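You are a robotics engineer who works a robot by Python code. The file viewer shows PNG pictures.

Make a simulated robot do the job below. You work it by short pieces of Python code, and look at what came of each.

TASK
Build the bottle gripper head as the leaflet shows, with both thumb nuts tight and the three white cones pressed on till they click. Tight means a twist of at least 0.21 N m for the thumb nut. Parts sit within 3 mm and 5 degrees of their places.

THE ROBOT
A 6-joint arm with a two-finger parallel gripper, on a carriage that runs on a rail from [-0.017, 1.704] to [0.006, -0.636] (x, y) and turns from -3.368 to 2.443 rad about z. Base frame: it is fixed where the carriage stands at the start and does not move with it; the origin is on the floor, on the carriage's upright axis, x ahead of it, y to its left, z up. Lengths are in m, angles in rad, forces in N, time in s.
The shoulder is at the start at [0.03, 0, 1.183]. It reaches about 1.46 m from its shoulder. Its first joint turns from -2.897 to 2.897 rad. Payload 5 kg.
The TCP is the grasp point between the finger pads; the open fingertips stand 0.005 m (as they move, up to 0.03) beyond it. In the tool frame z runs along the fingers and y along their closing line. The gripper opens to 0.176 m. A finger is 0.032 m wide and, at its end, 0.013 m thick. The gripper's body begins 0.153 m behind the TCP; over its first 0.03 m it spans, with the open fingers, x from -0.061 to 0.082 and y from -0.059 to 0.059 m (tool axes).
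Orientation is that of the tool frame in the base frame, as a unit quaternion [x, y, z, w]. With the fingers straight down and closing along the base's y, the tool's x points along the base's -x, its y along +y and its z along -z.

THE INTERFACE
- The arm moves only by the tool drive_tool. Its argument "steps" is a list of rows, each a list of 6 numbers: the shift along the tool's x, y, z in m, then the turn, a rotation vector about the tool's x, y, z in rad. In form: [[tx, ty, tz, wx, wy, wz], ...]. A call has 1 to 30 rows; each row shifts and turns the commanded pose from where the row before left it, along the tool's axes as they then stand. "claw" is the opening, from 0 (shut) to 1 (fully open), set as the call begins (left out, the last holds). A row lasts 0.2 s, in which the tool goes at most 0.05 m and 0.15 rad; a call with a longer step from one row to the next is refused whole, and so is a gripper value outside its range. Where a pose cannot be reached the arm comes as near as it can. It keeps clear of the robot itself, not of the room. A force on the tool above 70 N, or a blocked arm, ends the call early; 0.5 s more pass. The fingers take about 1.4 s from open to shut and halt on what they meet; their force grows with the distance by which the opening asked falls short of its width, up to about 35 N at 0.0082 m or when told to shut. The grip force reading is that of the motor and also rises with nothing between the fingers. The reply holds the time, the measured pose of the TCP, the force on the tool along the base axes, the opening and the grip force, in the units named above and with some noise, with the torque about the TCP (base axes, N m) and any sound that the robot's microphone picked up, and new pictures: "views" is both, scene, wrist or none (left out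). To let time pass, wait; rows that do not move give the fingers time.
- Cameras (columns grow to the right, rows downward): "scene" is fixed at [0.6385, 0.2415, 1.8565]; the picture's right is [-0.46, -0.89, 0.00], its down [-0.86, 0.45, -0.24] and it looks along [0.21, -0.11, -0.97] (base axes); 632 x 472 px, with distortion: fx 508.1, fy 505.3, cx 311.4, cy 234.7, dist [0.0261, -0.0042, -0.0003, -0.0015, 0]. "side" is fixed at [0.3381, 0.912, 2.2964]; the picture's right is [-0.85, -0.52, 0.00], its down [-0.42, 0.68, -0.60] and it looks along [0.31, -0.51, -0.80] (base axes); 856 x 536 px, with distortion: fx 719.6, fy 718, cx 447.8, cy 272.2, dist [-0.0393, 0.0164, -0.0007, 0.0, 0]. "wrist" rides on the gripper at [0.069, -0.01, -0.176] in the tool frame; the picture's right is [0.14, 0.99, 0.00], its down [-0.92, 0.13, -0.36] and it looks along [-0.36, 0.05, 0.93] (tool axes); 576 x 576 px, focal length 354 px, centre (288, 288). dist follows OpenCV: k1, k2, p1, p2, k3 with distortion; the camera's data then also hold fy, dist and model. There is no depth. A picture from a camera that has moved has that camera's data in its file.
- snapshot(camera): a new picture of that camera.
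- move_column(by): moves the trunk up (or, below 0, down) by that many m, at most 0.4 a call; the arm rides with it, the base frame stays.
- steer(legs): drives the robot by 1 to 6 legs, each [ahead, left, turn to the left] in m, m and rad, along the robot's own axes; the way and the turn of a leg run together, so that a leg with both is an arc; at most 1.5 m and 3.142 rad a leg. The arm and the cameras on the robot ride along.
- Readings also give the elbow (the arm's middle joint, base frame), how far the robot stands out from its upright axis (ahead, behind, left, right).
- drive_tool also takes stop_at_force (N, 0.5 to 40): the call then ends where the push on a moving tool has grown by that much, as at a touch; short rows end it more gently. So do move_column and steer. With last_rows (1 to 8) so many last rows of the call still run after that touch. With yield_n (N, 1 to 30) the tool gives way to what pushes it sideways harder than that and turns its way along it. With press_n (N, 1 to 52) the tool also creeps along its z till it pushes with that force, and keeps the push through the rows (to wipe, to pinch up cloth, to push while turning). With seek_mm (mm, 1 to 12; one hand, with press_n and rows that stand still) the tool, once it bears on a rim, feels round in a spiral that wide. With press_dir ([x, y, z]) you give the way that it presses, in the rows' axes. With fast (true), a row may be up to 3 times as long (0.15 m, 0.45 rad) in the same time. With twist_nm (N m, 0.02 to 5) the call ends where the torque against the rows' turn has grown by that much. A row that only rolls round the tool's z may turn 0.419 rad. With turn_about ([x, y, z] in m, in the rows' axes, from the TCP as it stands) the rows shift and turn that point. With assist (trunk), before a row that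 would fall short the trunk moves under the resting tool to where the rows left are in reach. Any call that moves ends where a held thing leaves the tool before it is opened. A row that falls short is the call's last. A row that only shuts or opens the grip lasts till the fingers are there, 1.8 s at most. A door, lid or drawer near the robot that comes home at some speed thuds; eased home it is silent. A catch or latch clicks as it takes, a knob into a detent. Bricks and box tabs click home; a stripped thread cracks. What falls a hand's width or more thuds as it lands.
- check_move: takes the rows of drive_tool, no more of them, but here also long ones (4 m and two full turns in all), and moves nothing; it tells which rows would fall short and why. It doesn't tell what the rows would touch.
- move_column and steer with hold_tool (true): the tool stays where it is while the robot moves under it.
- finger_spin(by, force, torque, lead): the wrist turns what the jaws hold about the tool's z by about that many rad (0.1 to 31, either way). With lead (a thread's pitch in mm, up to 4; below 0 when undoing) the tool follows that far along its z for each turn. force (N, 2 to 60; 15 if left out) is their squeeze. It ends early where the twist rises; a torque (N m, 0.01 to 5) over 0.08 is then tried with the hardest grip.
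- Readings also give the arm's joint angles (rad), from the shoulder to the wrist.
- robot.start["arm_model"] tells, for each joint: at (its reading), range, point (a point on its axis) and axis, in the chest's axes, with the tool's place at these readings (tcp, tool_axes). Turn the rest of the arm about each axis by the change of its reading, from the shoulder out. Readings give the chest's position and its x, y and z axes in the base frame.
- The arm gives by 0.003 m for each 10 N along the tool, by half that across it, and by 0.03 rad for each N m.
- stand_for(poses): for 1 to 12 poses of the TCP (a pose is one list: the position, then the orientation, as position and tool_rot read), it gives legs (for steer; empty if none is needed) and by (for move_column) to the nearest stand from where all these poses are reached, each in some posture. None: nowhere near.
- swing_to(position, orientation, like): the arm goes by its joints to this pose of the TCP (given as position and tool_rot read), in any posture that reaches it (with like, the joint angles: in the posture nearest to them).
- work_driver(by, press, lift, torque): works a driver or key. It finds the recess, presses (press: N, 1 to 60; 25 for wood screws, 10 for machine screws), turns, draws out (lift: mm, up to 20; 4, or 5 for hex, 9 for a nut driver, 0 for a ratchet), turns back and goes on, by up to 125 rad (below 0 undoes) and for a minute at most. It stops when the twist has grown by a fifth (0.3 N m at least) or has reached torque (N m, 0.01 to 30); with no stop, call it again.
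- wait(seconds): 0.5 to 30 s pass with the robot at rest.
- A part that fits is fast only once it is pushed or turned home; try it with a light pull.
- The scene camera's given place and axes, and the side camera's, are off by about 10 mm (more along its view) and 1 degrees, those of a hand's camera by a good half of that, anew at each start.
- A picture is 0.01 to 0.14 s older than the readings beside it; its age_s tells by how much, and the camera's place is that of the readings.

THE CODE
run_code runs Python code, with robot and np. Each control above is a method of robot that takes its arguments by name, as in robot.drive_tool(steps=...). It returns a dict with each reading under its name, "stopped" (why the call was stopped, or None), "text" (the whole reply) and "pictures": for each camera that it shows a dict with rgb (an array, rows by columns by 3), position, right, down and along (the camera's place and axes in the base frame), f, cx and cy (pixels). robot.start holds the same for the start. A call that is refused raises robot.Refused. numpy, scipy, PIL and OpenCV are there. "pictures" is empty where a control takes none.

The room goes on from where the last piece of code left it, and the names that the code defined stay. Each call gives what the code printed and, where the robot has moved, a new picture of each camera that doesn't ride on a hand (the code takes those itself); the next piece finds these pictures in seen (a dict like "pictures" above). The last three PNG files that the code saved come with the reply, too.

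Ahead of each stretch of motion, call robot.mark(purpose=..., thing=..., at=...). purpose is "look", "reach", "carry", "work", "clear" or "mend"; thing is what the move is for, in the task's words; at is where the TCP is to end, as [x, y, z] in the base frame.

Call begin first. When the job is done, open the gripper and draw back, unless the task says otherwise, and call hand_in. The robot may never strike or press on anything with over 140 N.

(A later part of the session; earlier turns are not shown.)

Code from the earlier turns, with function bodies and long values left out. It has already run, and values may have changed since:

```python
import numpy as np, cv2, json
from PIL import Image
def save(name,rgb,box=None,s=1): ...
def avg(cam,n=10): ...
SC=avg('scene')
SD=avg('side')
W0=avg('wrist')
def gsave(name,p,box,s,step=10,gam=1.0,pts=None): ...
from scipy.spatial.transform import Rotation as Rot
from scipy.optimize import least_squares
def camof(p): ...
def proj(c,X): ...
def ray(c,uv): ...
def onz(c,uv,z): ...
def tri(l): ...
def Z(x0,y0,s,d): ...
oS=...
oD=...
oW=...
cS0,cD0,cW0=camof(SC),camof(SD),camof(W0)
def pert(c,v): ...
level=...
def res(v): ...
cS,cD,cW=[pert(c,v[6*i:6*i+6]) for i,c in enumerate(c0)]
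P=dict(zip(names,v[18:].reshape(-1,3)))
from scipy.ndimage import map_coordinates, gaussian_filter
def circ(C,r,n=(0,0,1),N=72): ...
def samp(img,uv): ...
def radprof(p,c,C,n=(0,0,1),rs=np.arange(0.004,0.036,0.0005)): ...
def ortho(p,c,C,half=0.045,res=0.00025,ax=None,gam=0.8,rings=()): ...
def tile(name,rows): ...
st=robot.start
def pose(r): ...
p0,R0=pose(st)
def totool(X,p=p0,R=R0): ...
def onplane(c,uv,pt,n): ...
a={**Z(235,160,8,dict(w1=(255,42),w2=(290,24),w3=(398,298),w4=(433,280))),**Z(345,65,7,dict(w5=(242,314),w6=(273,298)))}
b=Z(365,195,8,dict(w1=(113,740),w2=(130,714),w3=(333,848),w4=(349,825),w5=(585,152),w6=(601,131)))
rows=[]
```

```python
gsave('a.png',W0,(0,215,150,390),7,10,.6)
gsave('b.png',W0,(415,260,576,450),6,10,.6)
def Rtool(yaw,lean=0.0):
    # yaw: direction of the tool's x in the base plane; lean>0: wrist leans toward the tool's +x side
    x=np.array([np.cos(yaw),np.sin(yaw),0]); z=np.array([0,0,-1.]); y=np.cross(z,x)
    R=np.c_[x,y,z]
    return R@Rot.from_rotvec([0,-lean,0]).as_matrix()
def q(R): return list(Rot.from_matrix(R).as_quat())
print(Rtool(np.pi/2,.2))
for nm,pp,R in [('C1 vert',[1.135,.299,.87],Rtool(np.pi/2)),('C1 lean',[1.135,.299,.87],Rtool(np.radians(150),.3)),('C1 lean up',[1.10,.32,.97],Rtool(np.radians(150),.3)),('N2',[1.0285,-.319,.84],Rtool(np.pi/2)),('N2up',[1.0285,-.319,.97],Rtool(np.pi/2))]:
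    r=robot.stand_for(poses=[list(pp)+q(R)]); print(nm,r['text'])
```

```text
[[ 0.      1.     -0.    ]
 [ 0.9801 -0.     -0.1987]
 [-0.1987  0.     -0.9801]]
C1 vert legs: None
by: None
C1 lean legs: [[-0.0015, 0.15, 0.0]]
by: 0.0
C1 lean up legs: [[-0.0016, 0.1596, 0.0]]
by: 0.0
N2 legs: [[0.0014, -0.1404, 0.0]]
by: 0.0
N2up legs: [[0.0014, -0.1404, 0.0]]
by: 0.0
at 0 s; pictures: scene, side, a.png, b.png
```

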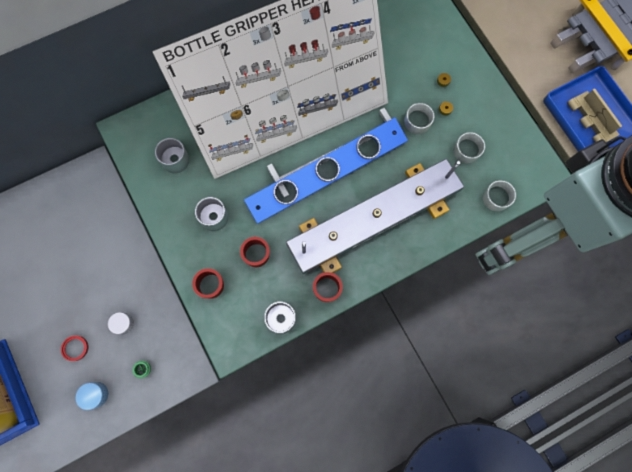

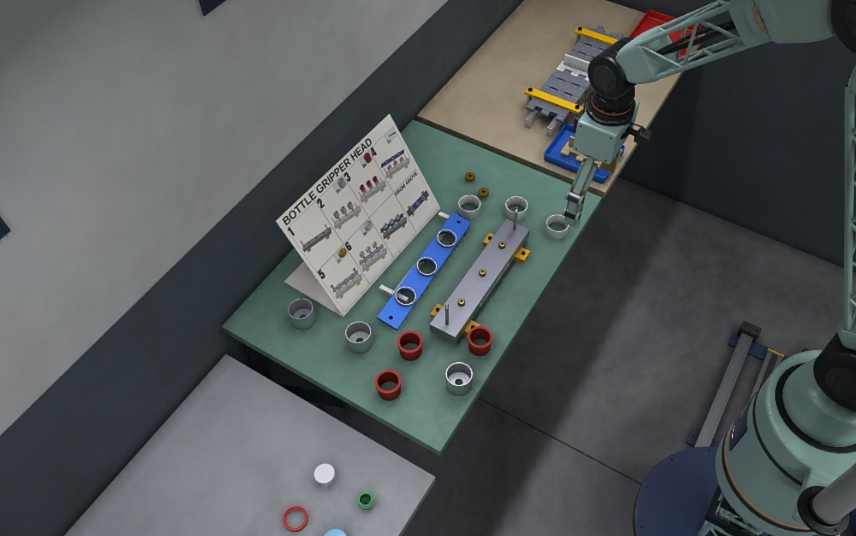

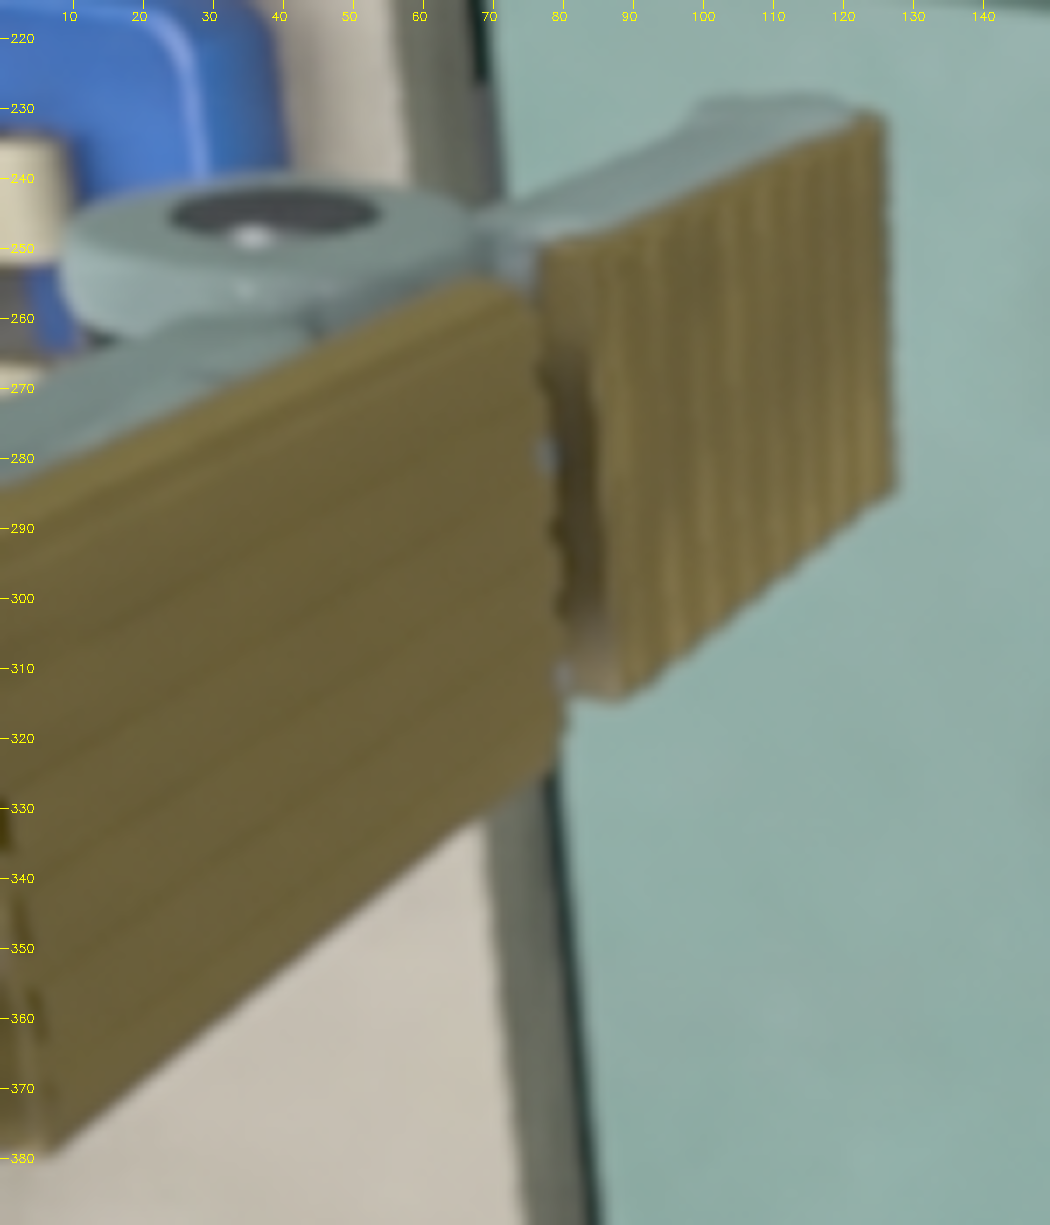

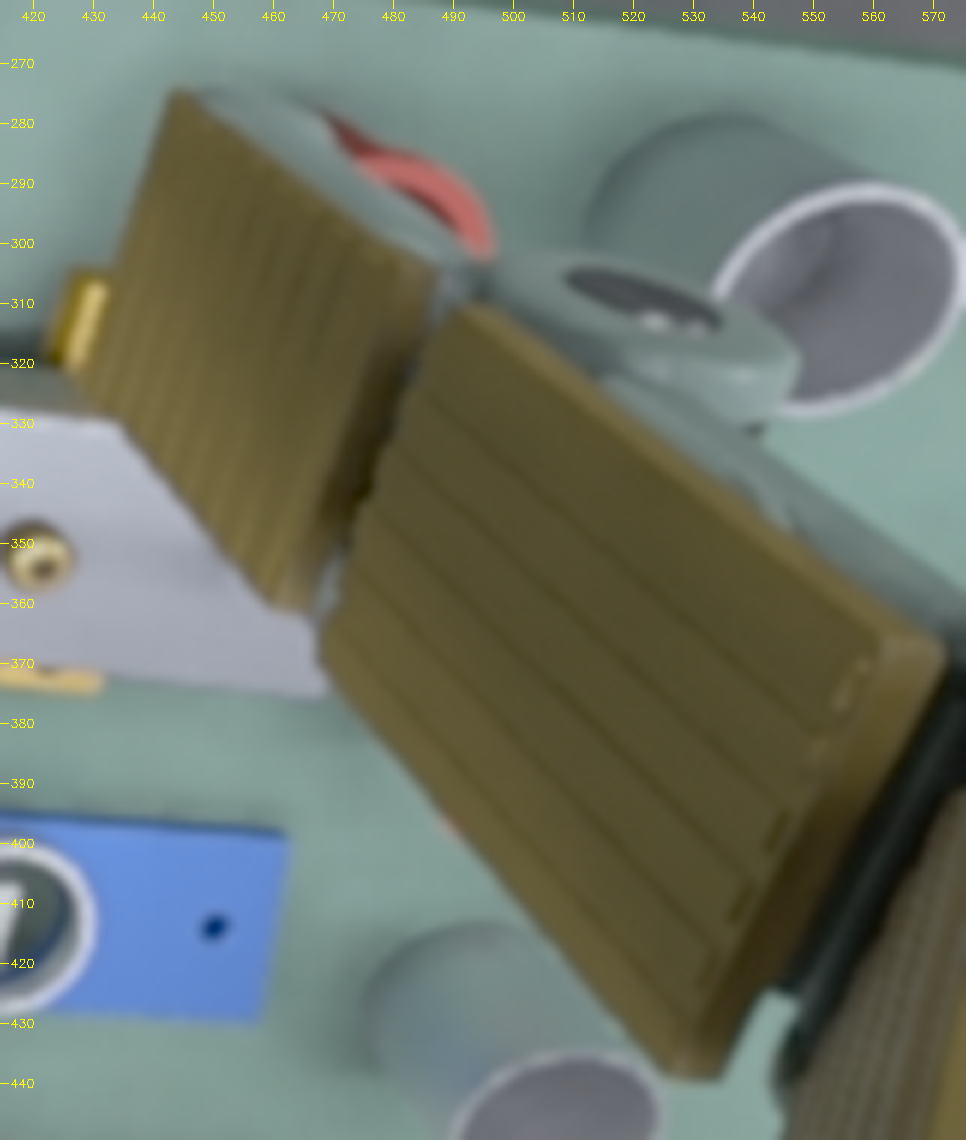

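```python
Lf=Z(0,215,7,dict(tn=(885,113),tf=(898,490),bn=(600,236),bf=(622,703),pin=(276,213)))
Rf=Z(415,260,6,dict(tn=(172,90),tf=(72,372),bn=(385,250),bf=(272,610),pin=(645,298)))
cT0=dict(cW0); cT0['t']=totool(cW0['t']); cT0['R']=R0.T@cW0['R']
def padres(v,zt=0.005):
    c=pert(cT0,v[:6]); w,zb,px,py,pz=v[6:]; r=[]
    for s,o in [(-1,Lf),(1,Rf)]:
        g=s*.088
        M=dict(tn=[w,g,zt],tf=[-w,g,zt],bn=[w,g,zb],bf=[-w,g,zb],pin=[px,s*py,pz])
        for k in o: r+=list((proj(c,M[k])[0]-o[k])/.5)
    r+=list(v[:3]/.005)+list(v[3:6]/.007)+[(px-.018)/.002]
    return np.array(r)
s=least_squares(padres,np.r_[np.zeros(6),.016,-.03,.018,.1,-.04],x_scale=.01); print(s.x,s.fun.round(1))
def rel(pa,Ra,pb,Rb): return list(Ra.T@(np.array(pb)-pa))+list(Rot.from_matrix(Ra.T@Rb).as_rotvec())
for nm,pp,R in [('C1 vert',[1.135,.299,.87],Rtool(np.pi/2)),('C1 lean',[1.135,.299,.86],Rtool(np.radians(150),.3)),('C1 lean',[1.135,.299,.86],Rtool(np.radians(160),.35)),('C1 lean up',[1.10,.32,.97],Rtool(np.radians(150),.3)),('N2',[1.0285,-.319,.84],Rtool(np.pi/2)),('N2up',[1.0285,-.319,.97],Rtool(np.pi/2)),('C2',[.9786,.28,.97],Rtool(np.pi/2))]:
    r=robot.check_move(steps=[rel(p0,R0,pp,R)]); print(nm,r['text'])
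```

```text
[-0.0038  0.0036 -0.0084  0.0016  0.0148  0.0017  0.0156 -0.0364  0.0178  0.1012 -0.0456] [ 0.4 -0.9 -1.3 -0.8 -0.5  1.9  1.1 -0.6  0.   0.1 -1.6 -2.3  1.3  2.6  2.3  1.1 -2.1 -1.2  0.  -0.1 -0.8  0.7 -1.7  0.2  2.1  0.2 -0.1]
C1 vert would fall short: row 1 (row 1: the arm is stretched; short by 0.022 m and 0.052 rad; no clear posture reaches the last pose from here; it does with the tool turned by [0.367, -0.367, 0.0] rad about the base axes; with assist the robot looks for a place from which the rows are in reach)
C1 lean every row is in reach
C1 lean every row is in reach
C1 lean up every row is in reach
N2 every row is in reach
N2up every row is in reach
C2 every row is in reach
at 0 s; pictures: scene, side
```

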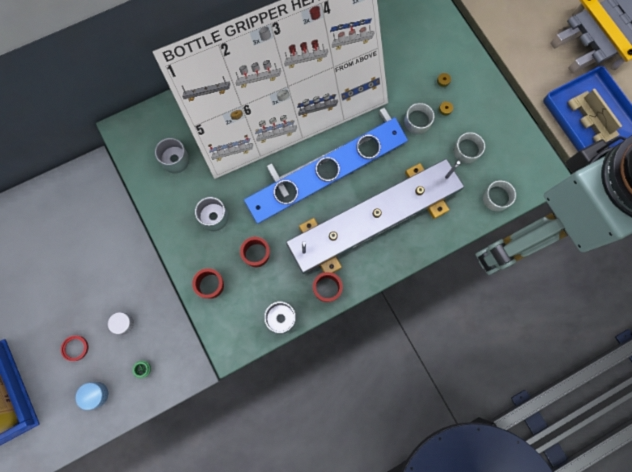

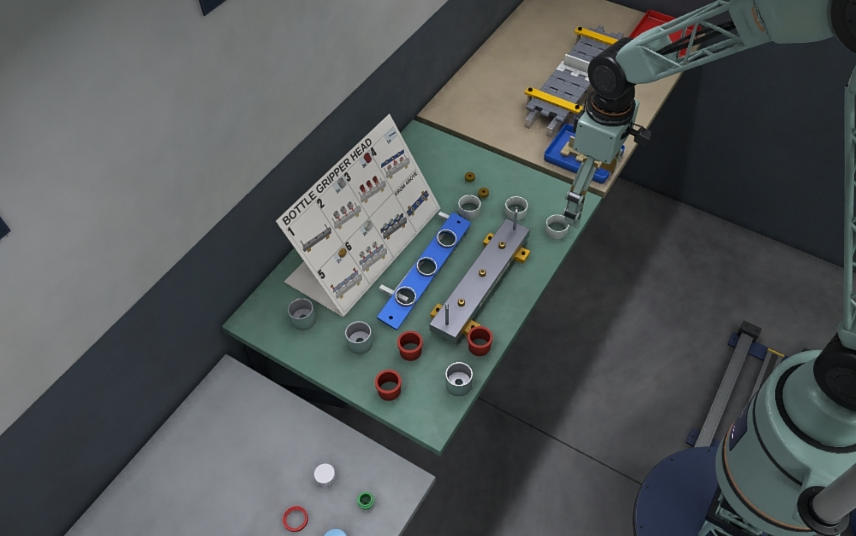

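```python
from scipy.spatial.transform import Slerp
from scipy.interpolate import PchipInterpolator
LAST=dict(st); CMD=[p0.copy(),R0.copy()]
def show(r):
    p,R=pose(r)
    print('t',r['time_s'],'p',p,'cmd-p mm',((CMD[0]-p)*1000).round(1),'rot err',Rot.from_matrix(CMD[1]@R.T).as_rotvec().round(4),'F',r['ft_force'],'T',r['ft_torque'],'gap',r['finger_gap'],'grip',r['finger_force'],'stop',r['stopped'])
    ex=[l for l in r['text'].split('\n') if l.split(':')[0] not in st]
    if ex: print('   ',ex)
def plan(pa,Ra,wps,Rb=None,v=0.045,w=0.13,blend=0.04,rspan=(0,1),nmin=2):
    pts=[np.array(pa,float)]+[np.array(x,float) for x in wps]
    path=[pts[0]]
    for i in range(1,len(pts)-1):
        a,b,c=pts[i-1],pts[i],pts[i+1]; la,lc=np.linalg.norm(b-a),np.linalg.norm(c-b)
        da=min(blend,la*(.5 if i>1 else .8)); dc=min(blend,lc*(.5 if i<len(pts)-2 else .8))
        A=b+(a-b)/la*da; C=b+(c-b)/lc*dc
        for t in np.linspace(0,1,12): path.append((1-t)**2*A+2*t*(1-t)*b+t*t*C)
    path.append(pts[-1]); path=np.array(path)
    s=np.r_[0,np.cumsum(np.linalg.norm(np.diff(path,axis=0),axis=1)+1e-9)]
    Rb=Ra if Rb is None else Rb
    rv=Rot.from_matrix(Ra.T@Rb).as_rotvec()
    for n in range(nmin,200):
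        k=np.arange(n); vel=np.minimum(1,np.minimum((k+1)/3,(n-k)/3)); u=np.r_[0,np.cumsum(vel)]/vel.sum()
        ps=np.c_[[np.interp(u*s[-1],s,path[:,j]) for j in range(3)]].T
        f=np.clip((u-rspan[0])/(rspan[1]-rspan[0]),0,1)
        if np.diff(u).max()*s[-1]<=v and np.diff(f).max()*np.linalg.norm(rv)<=w: break
    Rs=[Ra@Rot.from_rotvec(rv*x).as_matrix() for x in f]
    return [rel(ps[i],Rs[i],ps[i+1],Rs[i+1]) for i in range(n)],ps,Rs
def drive(rows,**kw):
    global LAST
    r=robot.drive_tool(steps=[[float(x) for x in row] for row in rows],**kw); LAST=r
    for row in rows:
        CMD[0]=CMD[0]+CMD[1]@np.array(row[:3]); CMD[1]=CMD[1]@Rot.from_rotvec(row[3:]).as_matrix()
    show(r); return r
def sync(): CMD[0],CMD[1]=pose(LAST)
def go(wps,Rb=None,v=.045,w=.13,blend=.04,rspan=(0,1),nmin=2,tail=0,**kw):
    rows,ps,Rs=plan(CMD[0],CMD[1],wps,Rb,v,w,blend,rspan,nmin)
    rows+= [[0]*6]*tail
    assert len(rows)<=30,len(rows)
    return drive(rows,**kw)
def mark(purpose,thing,at): robot.mark(purpose=purpose,thing=thing,at=[float(x) for x in at])
VIEWS={}
def look(name,n=4):
    p=avg('wrist',n); p['reading']=LAST; VIEWS[name]=p; return p
W0['reading']=st; VIEWS['start']=W0
RY=Rtool(np.pi/2)
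mark('reach','metal cup',[P['C3'][0],P['C3'][1],.857])
go([[P['C3'][0],P['C3'][1],.93]],RY,claw=.52)
W=look('C3h'); gsave('a.png',W,(0,0,576,576),2,50,.8)
print({a:b for a,b in W.items() if a not in('rgb','reading')})
```

```text
t 3.5 p [0.7202 0.2524 0.9297] cmd-p mm [ 0.5 -0.4  0.3] rot err [ 0.0014 -0.0042 -0.0028] F [-0.1, 0.1, 0.5] T [0.06, -0.07, -0.04] gap 0.0911 grip 0.0 stop None
    ["joints allow a turn about the tool's z of: [1.047, -4.887]"]
{'position': array([0.7101, 0.32  , 1.1063]), 'right': array([ 0.9898,  0.1424, -0.0049]), 'down': array([ 0.1345, -0.9223,  0.3623]), 'along': array([ 0.0471, -0.3592, -0.9321]), 'f': 354.1, 'cx': 288.0, 'cy': 288.0, 'age_s': 0.017}
at 4 s; pictures: scene, side, a.png
```

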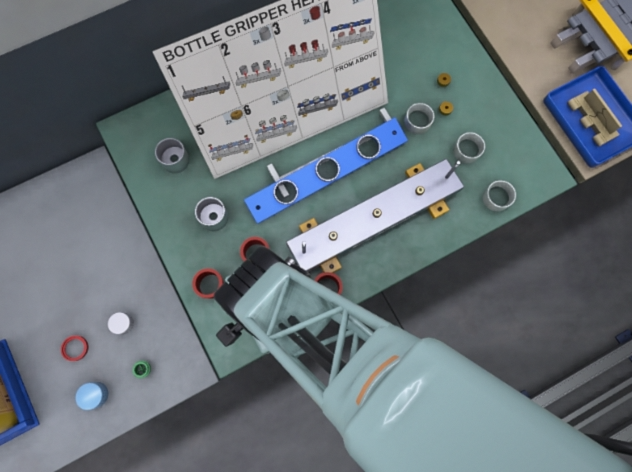

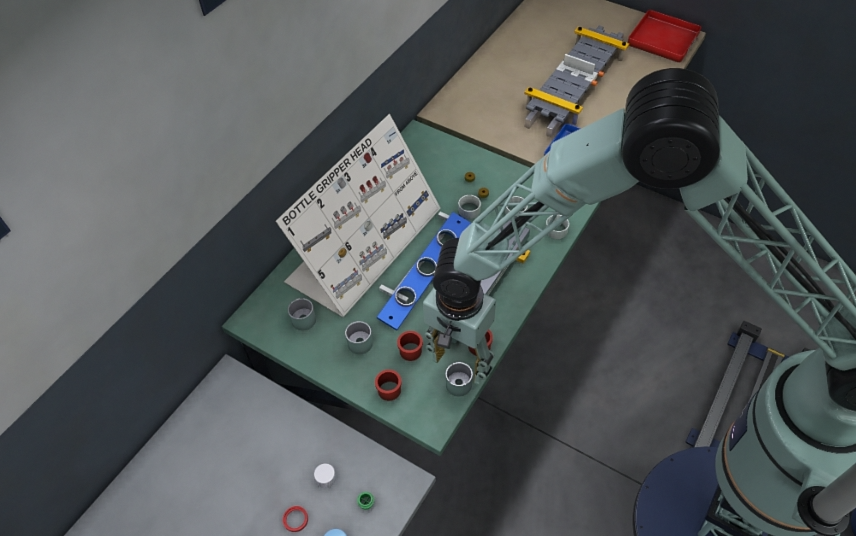

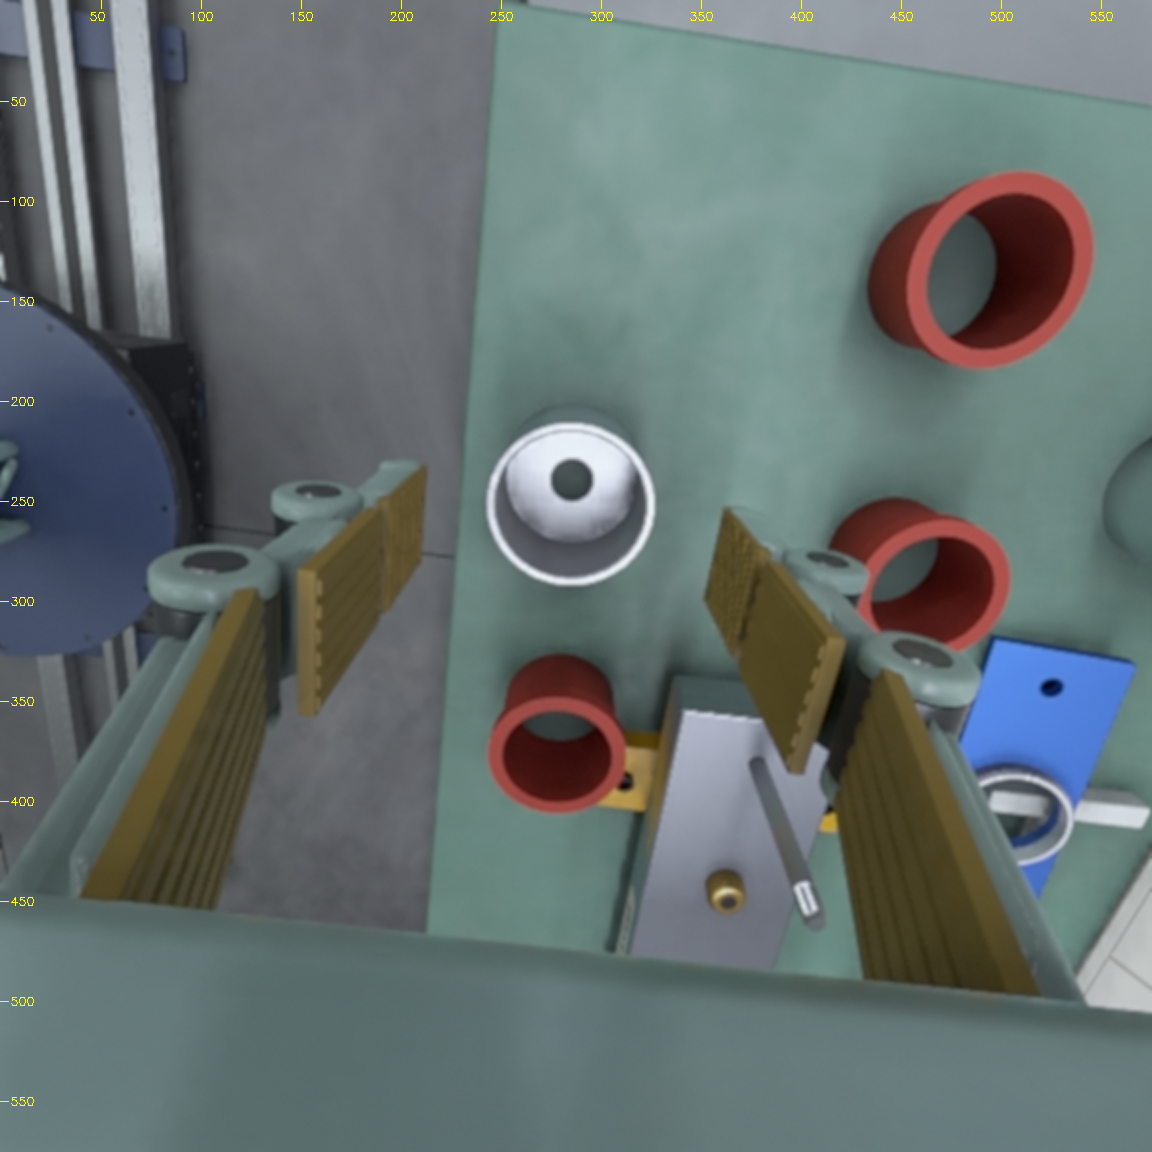

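```python
from scipy.ndimage import gaussian_filter1d
def chan(p,kind):
    a=np.asarray(p['rgb'],float)
    if kind=='lum': return a.mean(2)
    if kind=='red': return a[...,0]-a[...,1]
    if kind=='blue': return a[...,2]-(a[...,0]+a[...,1])/2
    if kind=='yel': return a[...,0]-a[...,2]
    if kind=='r': return a[...,0]
def fitring(p,c,C,r,mode='ridge',ch='lum',n=(0,0,1),srch=3.,fixr=False,arc=None,it=3,N=90,thr=.3,verbose=False):
    """mode: ridge (bright line), out (brighter outward), in (brighter inward). Moves the centre in the ring's plane."""
    img=chan(p,ch); C=np.array(C,float); n=np.array(n,float); n/=np.linalg.norm(n)
    a=np.cross(n,[0,1,0]); a/=np.linalg.norm(a); b=np.cross(n,a)
    for k in range(it):
        X=circ(C,r,n,N); uv=proj(c,X); tg=np.roll(uv,-1,0)-np.roll(uv,1,0); nr=np.c_[tg[:,1],-tg[:,0]]; nr/=np.linalg.norm(nr,axis=1)[:,None]
        if ((uv-uv.mean(0))*nr).sum()<0: nr=-nr
        S=srch if k==0 else min(srch,1.6)
        t=np.arange(-S-2,S+2.01,.1); pr=samp(img,uv[:,None]+nr[:,None]*t[None,:,None])
        if mode=='ridge': g=-gaussian_filter1d(pr,7,axis=1,order=2)
        else: g=gaussian_filter1d(pr,5,axis=1,order=1)*(1 if mode=='out' else -1)
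        g=g[:,20:-20]; tt=t[20:-20]; j=g.argmax(1); gm=g.max(1)
        ok=(j>0)&(j<len(tt)-1)&(uv>3).all(1)&(uv[:,0]<img.shape[1]-4)&(uv[:,1]<img.shape[0]-4)
        if arc is not None: ok&=arc(X-C)
        if ok.sum()<12: return None
        ok&=gm>thr*np.percentile(gm[ok],60)
        q_=uv+nr*tt[j][:,None]
        def f(v):
            u=proj(c,circ(C+v[0]*a+v[1]*b,r+(0 if fixr else v[2]),n,N)); return np.r_[((u-q_)*nr).sum(1)[ok],v[2]*(1e3 if fixr else 0)]
        s=least_squares(f,np.zeros(3),x_scale=.001,loss='cauchy',f_scale=.3); C=C+s.x[0]*a+s.x[1]*b; r=r+(0 if fixr else s.x[2])
    return dict(C=C,r=r,uv=proj(c,C)[0],n=int(ok.sum()),mad=float(np.median(np.abs(s.fun))))
def fitblob(p,c,C,r,n=(0,0,1),ch='lum',srch=2.):
    return fitring(p,c,C,r,'out',ch,n,srch,N=36)
# nominal mount from both readings
for k,p in VIEWS.items():
    c=camof(p); pp,RR=pose(p['reading']); print(k,totool(c['t'],pp,RR),Rot.from_matrix(RR.T@c['R']).as_rotvec(),p['reading']['tool_rot'],p['reading']['joint angles'])
c=camof(W)
for k,r,m,ch in [('C3',.0295,'ridge','lum'),('S2',.031,'in','red'),('S3',.031,'in','red'),('S1',.031,'in','red'),('hL',.004,'out','lum')]:
    print(k,P[k],fitring(W,c,P[k],r,m,ch,srch=8))
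pts=np.vstack([proj(c,P[k]) for k in P if (P[k]-c['t'])@c['R'][:,2]>0])
gsave('a.png',W,(230,180,576,490),4,20,.8,pts)
gsave('b.png',W,(60,215,230,370),7,10,.6)
gsave('c.png',W,(335,240,505,400),7,10,.6)
```

```text
start [ 0.0687 -0.0106 -0.1764] [-0.3047 -0.2649  1.412 ] [0.001, 1.0, 0.0, 0.0] [0.236, 0.339, 0.0, 2.035, 0.0, 0.77, -0.236]
C3h [ 0.0674 -0.0107 -0.1767] [-0.3039 -0.2648  1.4131] [0.706, 0.708, -0.002, -0.001] [-0.349, 0.714, 0.0, 1.895, 0.0, 0.538, 1.916]
C3 [0.7207 0.252  0.8589] {'C': array([0.7169, 0.2508, 0.8589]), 'r': np.float64(0.029001941152703405), 'uv': array([284.8548, 253.0259]), 'n': 90, 'mad': 0.08628966033059794}
S2 [0.7303 0.142  0.8552] {'C': array([0.7267, 0.1407, 0.8552]), 'r': np.float64(0.029359901267257068), 'uv': array([278.1638, 378.1621]), 'n': 85, 'mad': 0.09380067968890414}
S3 [0.8474 0.3481 0.8552] {'C': array([0.8442, 0.3474, 0.8552]), 'r': np.float64(0.029614845127805843), 'uv': array([499.1771, 136.7099]), 'n': 88, 'mad': 0.10271152481253407}
S1 [0.8627 0.237  0.8552] {'C': array([0.8587, 0.2356, 0.8552]), 'r': np.float64(0.029511984310017083), 'uv': array([465.3359, 296.4261]), 'n': 44, 'mad': 0.05685958015943833}
hL [0.9522 0.1887 0.8202] {'C': array([0.9492, 0.1866, 0.8202]), 'r': np.float64(0.004805611372365459), 'uv': array([525.4956, 343.5335]), 'n': 90, 'mad': 0.21603901349591384}
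at 4 s; pictures: a.png, b.png, c.png
```

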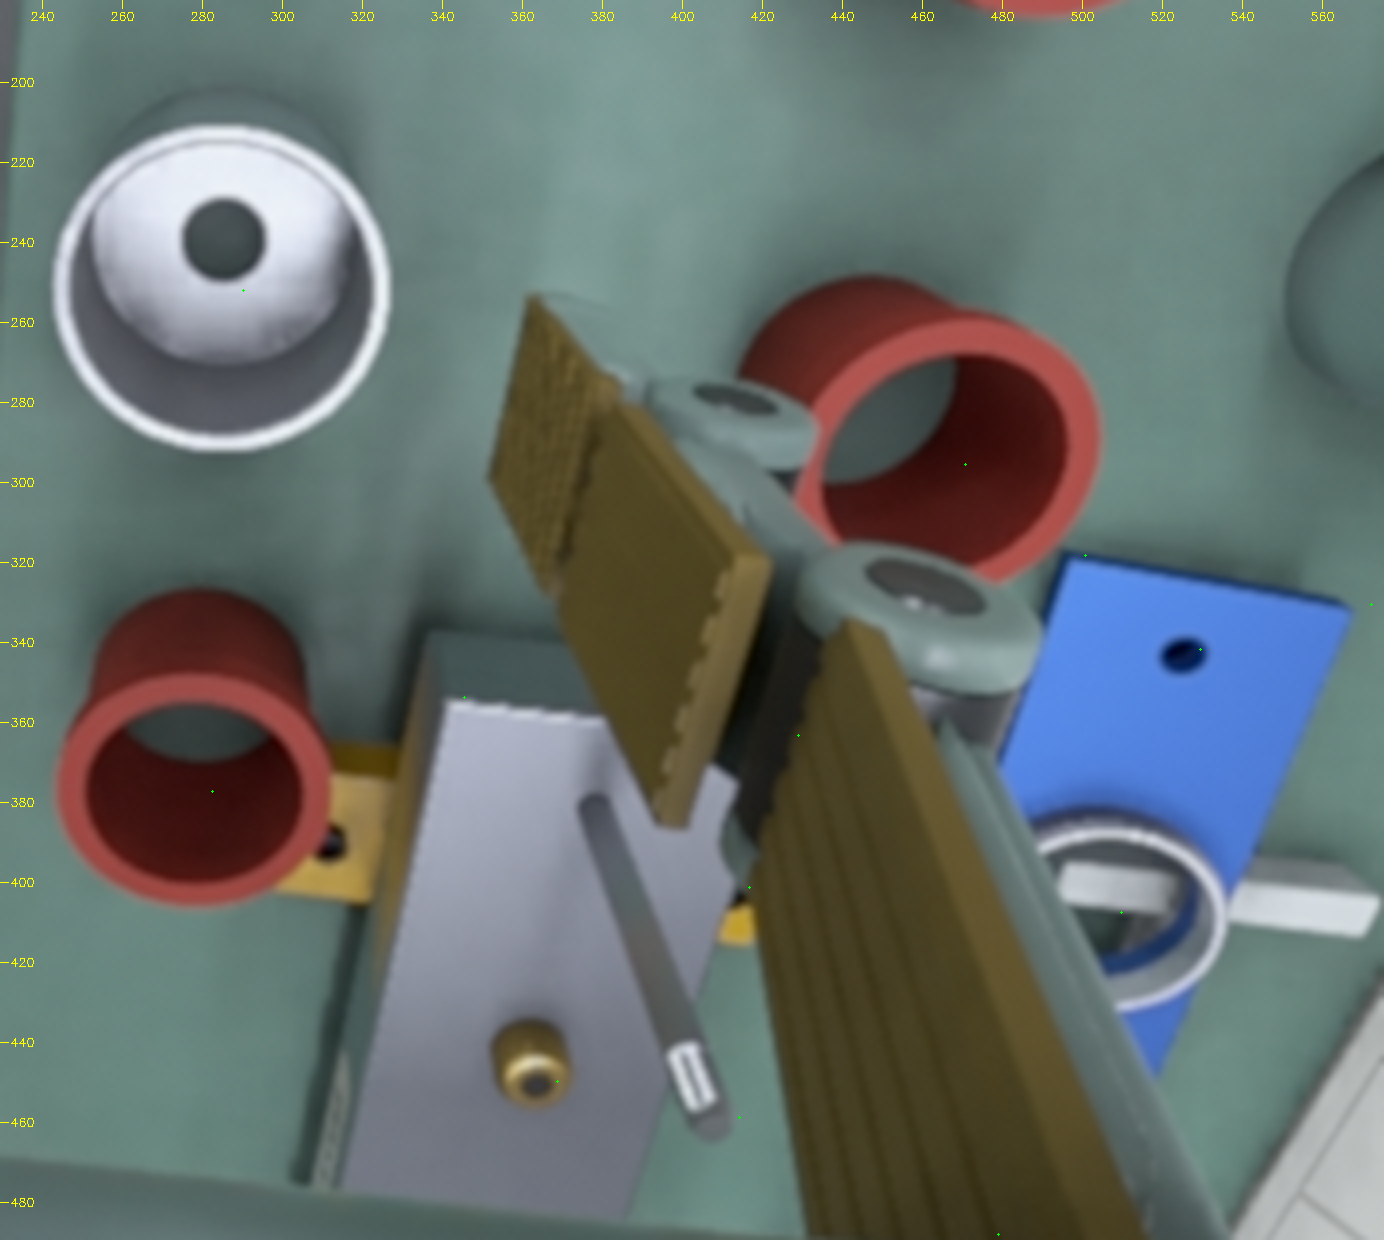

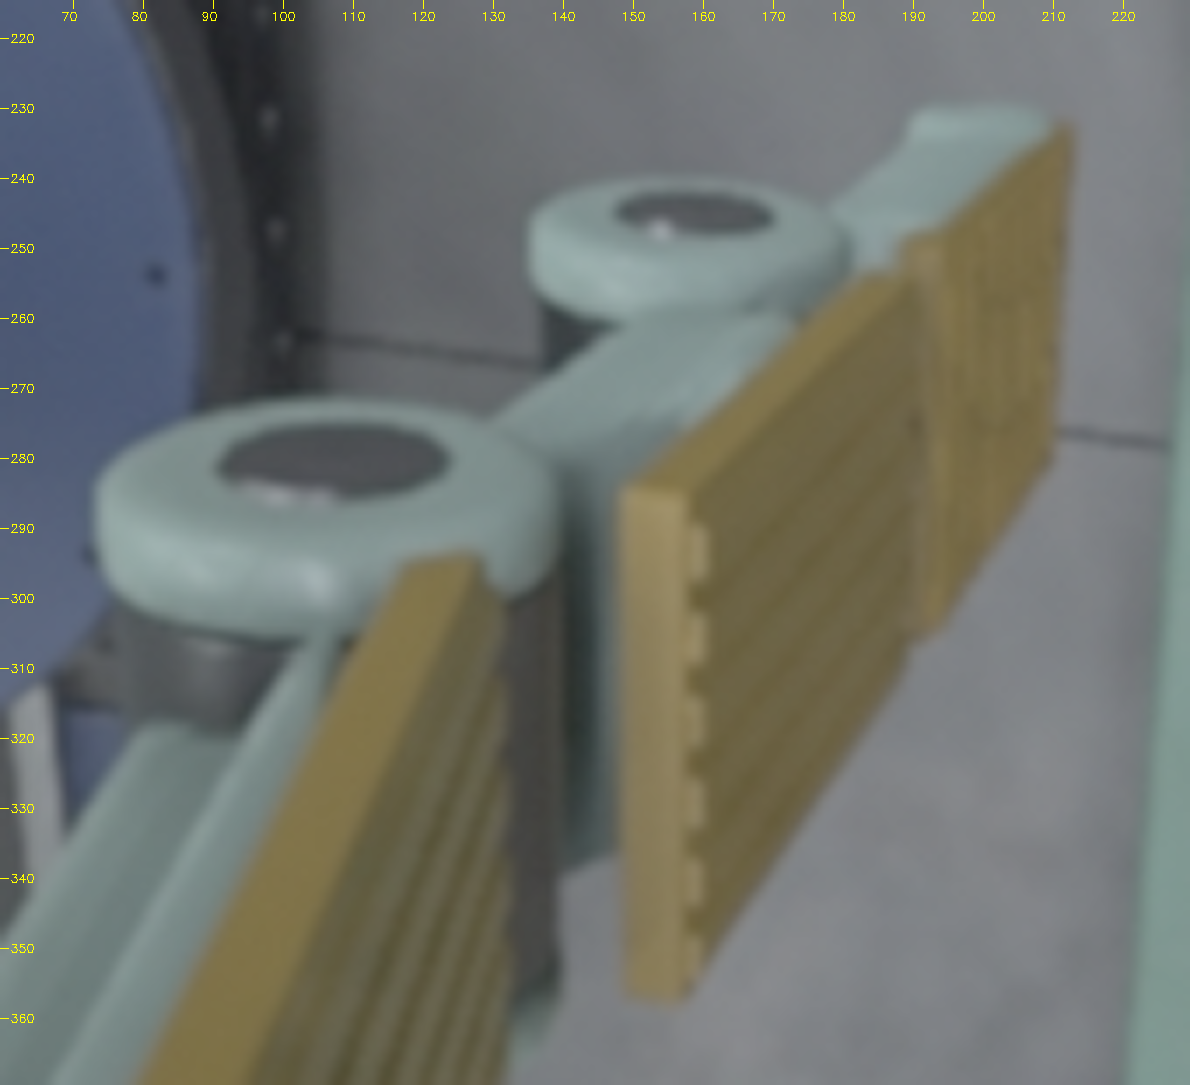

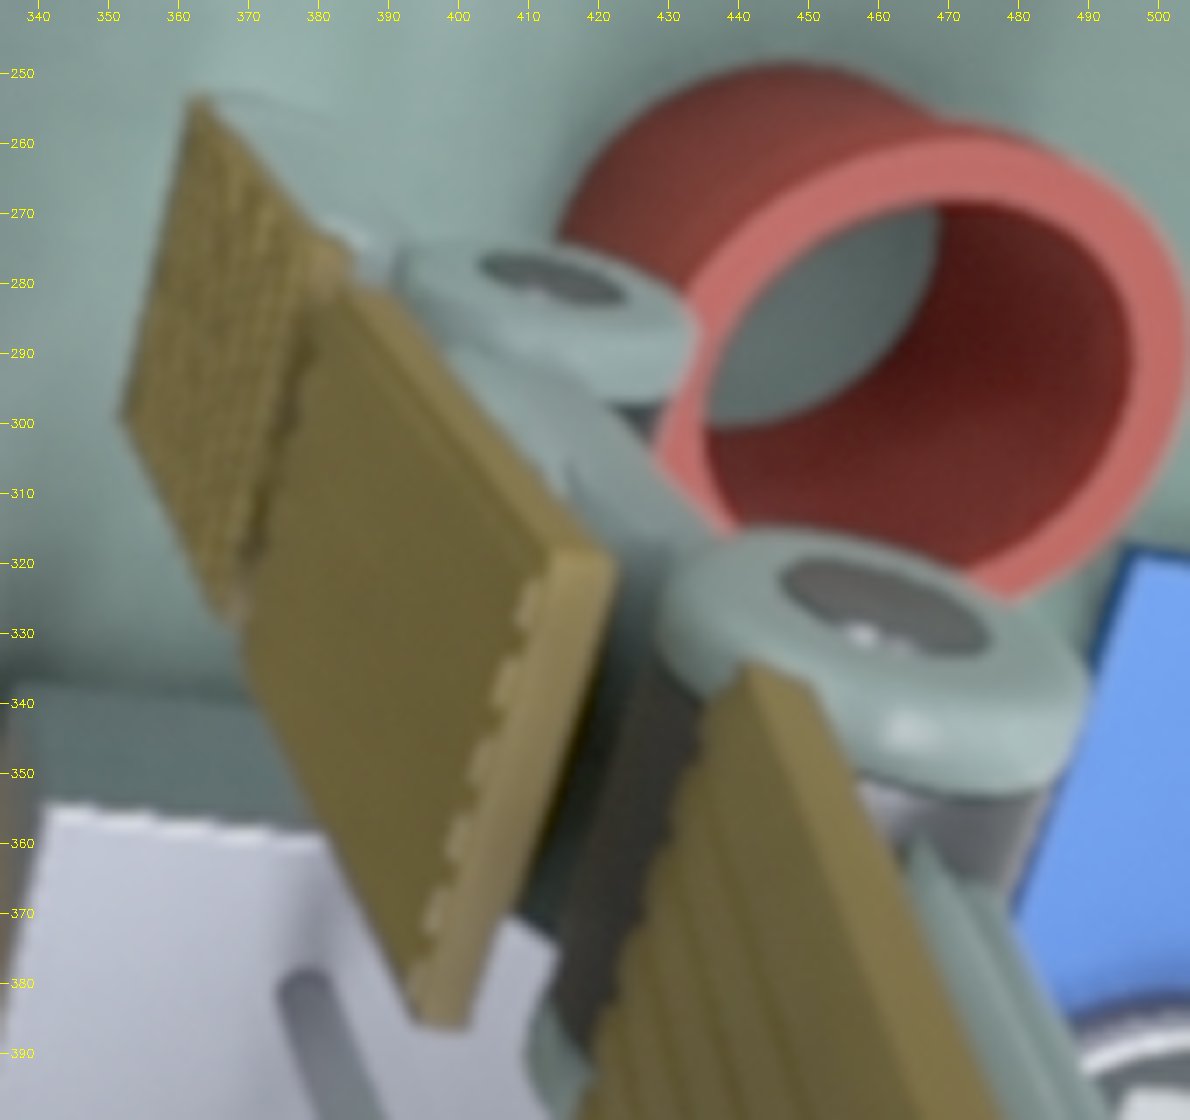

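```python
RING={**{k:(.0292,'ridge','lum') for k in ['C1','C2','C3']},**{k:(.0298,'in','red') for k in ['S1','S2','S3']},**{k:(.0288,'ridge','lum') for k in ['K1','K2','K3']},**{k:(.024,'ridge','lum') for k in ['cL','cM','cR']},'hL':(.0046,'out','lum'),'hR':(.0046,'out','lum')}
def platefit():
    X=np.array([P[k] for k in ['hL','hR','pFL','pFR','pNL','pNR']]); u,s,vt=np.linalg.svd(X-X.mean(0)); n=vt[2]*np.sign(vt[2][2]); return n
npl=platefit(); print('plate normal',npl,np.degrees(np.arccos(npl[2])))
def meas(p,c,k,srch=2.5,**kw):
    r,m,ch=RING[k]; n=npl if k[0] in 'ch' else (0,0,1)
    return fitring(p,c,P[k],r,m,ch,n,srch,**kw)
for nm,p,c,o in [('S',SC,cS,oS),('D',SD,cD,oD),('W',W0,cW,oW)]:
    for k in RING:
        if k in o:
            f=meas(p,c,k,1.5)
            if f is None: print(nm,k,'none'); continue
            print(nm,k,round(f['r'],4),(f['uv']-o[k]).round(2),f['n'],round(f['mad'],2))
            if np.abs(f['uv']-o[k]).max()<.8: o[k]=f['uv']
OBS={'start':oW}
c=camof(W)
OBS['C3h']={k:meas(W,c,k,8)['uv'] for k in ['C3','S1','S2','S3','hL']}
OBS['C3h'].update(Z(230,180,4,dict(nL=(537,1084),bNL=(446,702),pNL=(1068,555),pFL=(1353,609),sL=(712,1123))))
PADS={'start':(.1761,Lf,Rf),'C3h':(.0911,Z(60,215,7,dict(tn=(1075,122),tf=(1054,460),bn=(940,230),bf=(940,632),pin=(695,214))),Z(335,240,7,dict(tn=(192,95),tf=(118,417),bn=(310,228),bf=(215,615),pin=(553,280))))}
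def mount():
    T=[];Rs=[]
    for k,p in VIEWS.items():
        c=camof(p); pp,RR=pose(p['reading']); T.append(totool(c['t'],pp,RR)); Rs.append(RR.T@c['R'])
    return np.clip(np.mean(T,0),[.0685,-.0105,-.1765],[.0695,-.0095,-.1755]),Rot.from_matrix(np.array(Rs)).mean().as_matrix()
def toolpose(p):
    c=camof(p); R=c['R']@MR.T; return c['t']-R@MT,R
HE=np.zeros(6)
def camtool(he=None):
    c=dict(cW0); c['t']=MT; c['R']=MR; return pert(c,HE if he is None else he)
def wcam(p,he=None):
    t,R=toolpose(p); c=camtool(he); c['t']=t+R@c['t']; c['R']=R@c['R']; return c
VS=np.zeros(12); PADZ={}
def BA(verbose=True,sp=0.0003,sr=0.0005):
    global MT,MR,HE,VS,cS,cD,PADZ
    MT,MR=mount(); vk=list(OBS); pk=list(PADS)
    allo=[oS,oD]+[OBS[k] for k in vk]
    nm=[k for k in P if sum(k in o for o in allo)>=2]
    tp={k:toolpose(VIEWS[k]) for k in vk}
    def unpack(v):
        i=18; dv=v[i:i+6*len(vk)].reshape(-1,6); i+=6*len(vk); pad=v[i:i+5]; i+=5; zt=v[i:i+len(pk)]; i+=len(pk)
        return v[:12],v[12:18],dv,pad,zt,dict(zip(nm,v[i:].reshape(-1,3)))
    def cams(vs,he,dv):
        cs=[pert(cS0,vs[:6]),pert(cD0,vs[6:])]; ct=camtool(he)
        for k,d in zip(vk,dv):
            t,R=tp[k]; c=dict(ct); c['t']=t+R@ct['t']; c['R']=R@ct['R']; cs.append(pert(c,d))
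        return cs,ct
    def f(v):
        vs,he,dv,pad,zt,X=unpack(v); cs,ct=cams(vs,he,dv); r=[]
        for i,(c,o) in enumerate(zip(cs,allo)):
            ks=[k for k in nm if k in o]; sg=np.array([.15 if k in RING and k[0]!='h' else .35 for k in ks])
            r.append(((proj(c,np.array([X[k] for k in ks]))-np.array([o[k] for k in ks]))/sg[:,None]).ravel())
        r+=[vs[:3]/.007,vs[3:6]/.011,vs[6:9]/.007,vs[9:]/.011,he[:3]/.004,he[3:]/.007,(dv[:,:3]/sp).ravel(),(dv[:,3:]/sr).ravel()]
        for g in level:
            z=np.array([X[k][2] for k in g if k in X]); r.append((z-z.mean())/.0002)
        w,lb,px,py,pz=pad
        for k,z in zip(pk,zt):
            gap,L_,R_=PADS[k]
            for s,o in [(-1,L_),(1,R_)]:
                g=s*gap/2; M=dict(tn=[w,g,z],tf=[-w,g,z],bn=[w,g,z+lb],bf=[-w,g,z+lb],pin=[px,g+s*py,z+pz])
                r.append(((proj(ct,np.array([M[j] for j in o]))-np.array([o[j] for j in o]))/.8).ravel())
        r.append(np.array([(px-.018)/.002,(zt[0]-.005)/.002]))
        return np.concatenate(r)
    x0=np.r_[VS,HE,np.zeros(6*len(vk)),.0156,-.041,.018,.013,-.05,[.02]*len(pk),np.array([P[k] for k in nm]).ravel()]
    s=least_squares(f,x0,x_scale=.01,loss='soft_l1',f_scale=1.5)
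    VS,HE,dv,pad,zt,X=unpack(s.x); cs,ct=cams(VS,HE,dv); cS,cD=cs[:2]; P.update(X); PADZ=dict(zip(pk,zt))
    cov=np.linalg.inv(s.jac.T@s.jac)
    print('rms',np.sqrt(np.mean(s.fun**2)).round(2),'HE',HE,'sd',np.sqrt(np.diag(cov))[12:18],'\nVS',VS,'\npad',pad,{k:(PADS[k][0],round(z,4)) for k,z in PADZ.items()})
    if verbose:
        for k,d,c in zip(vk,dv,cs[2:]): print(k,(d*1000).round(1),{j:tuple(float(x) for x in (proj(c,X[j])[0]-u).round(1)) for j,u in OBS[k].items() if j in X and np.abs(proj(c,X[j])[0]-u).max()>.5})
BA()
for k in P: print(k,P[k])
```

```text
plate normal [-0.2688  0.0199  0.963 ] 15.635002590145064
S C1 0.0287 [-0.32 -0.05] 90 0.1
S C2 0.0287 [-0.58  0.15] 90 0.1
S C3 0.0289 [-0.31 -0.03] 90 0.1
S S1 0.0301 [0.07 0.31] 90 0.2
S S2 0.0298 [ 0.04 -0.29] 90 0.1
S S3 0.0301 [-0.19  0.08] 90 0.19
S K1 0.0288 [-0.04  0.16] 90 0.0
S K2 0.0288 [0.16 0.17] 90 0.09
S K3 0.0287 [0.01 0.15] 90 0.1
S cL 0.0243 [ 0.15 -0.05] 90 0.1
S cM 0.0242 [ 0.03 -0.02] 90 0.1
S cR 0.0242 [ 0.06 -0.08] 90 0.1
S hL 0.0047 [0.1  0.04] 90 0.09
S hR 0.0049 [0.03 0.33] 90 0.08
D C1 0.0286 [-0.22  0.16] 90 0.1
D C2 0.0287 [-0.01  0.1 ] 90 0.1
D C3 0.0287 [-0.05 -0.05] 90 0.1
D S1 0.0302 [-0.04  0.47] 90 0.1
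D S2 0.0303 [0.05 0.39] 88 0.1
D S3 0.0302 [-0.2   0.46] 90 0.1
D K1 0.0288 [0.03 0.35] 90 0.1
D K2 0.0289 [0.14 0.56] 86 0.1
D K3 0.0289 [0.14 0.34] 81 0.1
D cL 0.0242 [ 0.15 -0.07] 90 0.1
D cM 0.0243 [ 0.05 -0.07] 90 0.1
D cR 0.0244 [ 0.16 -0.15] 90 0.1
D hL 0.0046 [0.05 0.11] 90 0.1
D hR 0.0042 [0.02 0.26] 90 0.1
W C2 0.0287 [0.28 0.05] 89 0.2
W C3 0.0286 [-0.29  1.02] 55 0.05
W K1 0.0287 [-0.05  0.42] 90 0.01
W K2 0.0288 [0.09 0.29] 90 0.0
W K3 0.0288 [-0.12  0.62] 90 0.0
W cL 0.0239 [0.42 0.56] 90 0.1
W cM 0.0239 [0.27 0.35] 90 0.09
W cR 0.0239 [0.01 0.39] 90 0.09
W hL 0.0035 [0.18 0.17] 90 0.1
W hR 0.004 [0.31 0.27] 90 0.1
rms 0.66 HE [-0.001   0.0028 -0.0058 -0.0007 -0.0027  0.0006] sd [0.0003 0.0004 0.0019 0.0017 0.0013 0.0011] 
VS [-0.0014 -0.0043  0.0013 -0.0055  0.0119 -0.0073 -0.0003 -0.005  -0.0076  0.0096 -0.0002 -0.0024] 
pad [ 0.0157 -0.0404  0.016   0.0176 -0.0435] {'start': (0.1761, np.float64(0.0057)), 'C3h': (0.0911, np.float64(0.0278))}
start [ 0.  -0.1 -0.1 -0.1  0.1 -0.4] {'bNR': (0.1, 0.6), 'pFL': (0.0, -0.5)}
C3h [-0.   0.1  0.1 -0.1 -0.1  0.4] {}
hL [0.9484 0.187  0.8312]
pFL [0.9752 0.2065 0.8374]
pNL [0.9197 0.204  0.8226]
cL [0.9487 0.1211 0.8424]
cM [0.9521 0.0198 0.8454]
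bFL [0.8479 0.1702 0.862 ]
bNL [0.7776 0.1693 0.8619]
nL [0.8141 0.0828 0.8733]
nM [ 0.8155 -0.0187  0.8733]
fFL [0.8632 0.1113 0.8354]
S1 [0.8602 0.2349 0.8639]
S2 [0.7295 0.1407 0.8638]
sL [0.8132 0.1486 0.9437]
N2 [ 1.0243 -0.3161  0.8313]
N1 [ 0.9619 -0.284   0.8313]
K1 [ 0.9666 -0.2158  0.8462]
K2 [ 0.8568 -0.2765  0.8463]
K3 [ 0.7345 -0.2754  0.8463]
hR [ 0.9597 -0.1475  0.8416]
pFR [ 0.9867 -0.1637  0.8512]
pNR [ 0.9333 -0.1679  0.8333]
cR [ 0.9554 -0.0813  0.8484]
bFR [ 0.8513 -0.2065  0.862 ]
bNR [ 0.782  -0.2072  0.8619]
nR [ 0.8163 -0.12    0.8733]
fFR [ 0.8655 -0.1479  0.8354]
fNR [ 0.7676 -0.1487  0.8354]
sR [ 0.8167 -0.1865  0.9437]
C1 [1.1299 0.2965 0.869 ]
C2 [0.975  0.2781 0.8689]
C3 [0.7198 0.2504 0.869 ]
S3 [0.8457 0.3455 0.8638]
lBL [1.0517 0.241  0.8216]
lBR [ 1.0353 -0.179   0.8209]
lTL [1.2029 0.2342 1.0821]
at 4 s; pictures: none, as the robot has not moved
```

```python
def err(p):
    t,R=toolpose(p); return t-CMD[0],Rot.from_matrix(R@CMD[1].T).as_rotvec()
print(err(W))
e,_=err(W)
tgt=np.array([P['C3'][0],P['C3'][1],.868])-e*[1,1,0]
mark('reach','metal cup',tgt)
go([tgt],v=.025)
W=look('C3g'); print(err(W)); c=wcam(W); f=meas(W,c,'C3',5); print(f, totool(f['C'],*toolpose(W)))
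def grip(width,sq=.009):
    return drive([[0]*6],claw=max(0,(width-sq)/.176))
if np.abs(totool(f['C'],*toolpose(W))[:2]).max()<.003: grip(.060)
W2=look('C3c'); print(err(W2))
gsave('a.png',W,(0,0,576,576),2,50,.8); gsave('b.png',W2,(0,0,576,576),2,50,.8)
```

```text
(array([-0.0008, -0.0007, -0.0002]), array([-0.0011,  0.0044,  0.0023]))
t 4.8 p [0.7189 0.2502 0.8676] cmd-p mm [1.6 0.9 0.4] rot err [-0.0028 -0.0028 -0.0057] F [0.9, 0.1, 0.6] T [0.0, -0.05, 0.0] gap 0.0911 grip 0.0 stop None
    ["joints allow a turn about the tool's z of: [1.047, -4.887]"]
(array([ 0.0008, -0.0013,  0.0013]), array([0.0021, 0.0036, 0.0033]))
{'C': array([0.7212, 0.249 , 0.869 ]), 'r': np.float64(0.028836822841784005), 'uv': array([283.9491, 282.9339]), 'n': 86, 'mad': 0.2542038132924573} [-0.0008 -0.0001  0.0003]
t 5.5 p [0.7189 0.2502 0.8677] cmd-p mm [1.6 0.9 0.3] rot err [ 0.0028  0.0057 -0.0042] F [-0.9, 0.0, -0.4] T [0.01, -0.03, -0.03] gap 0.0588 grip 24.4 stop None
    ['mean force: [-0.17, -0.02, -0.13]', "joints allow a turn about the tool's z of: [1.047, -4.887]"]
(array([ 0.0021, -0.0009,  0.0007]), array([-0.0024, -0.0057,  0.0052]))
at 6 s; pictures: scene, side, a.png, b.png
```

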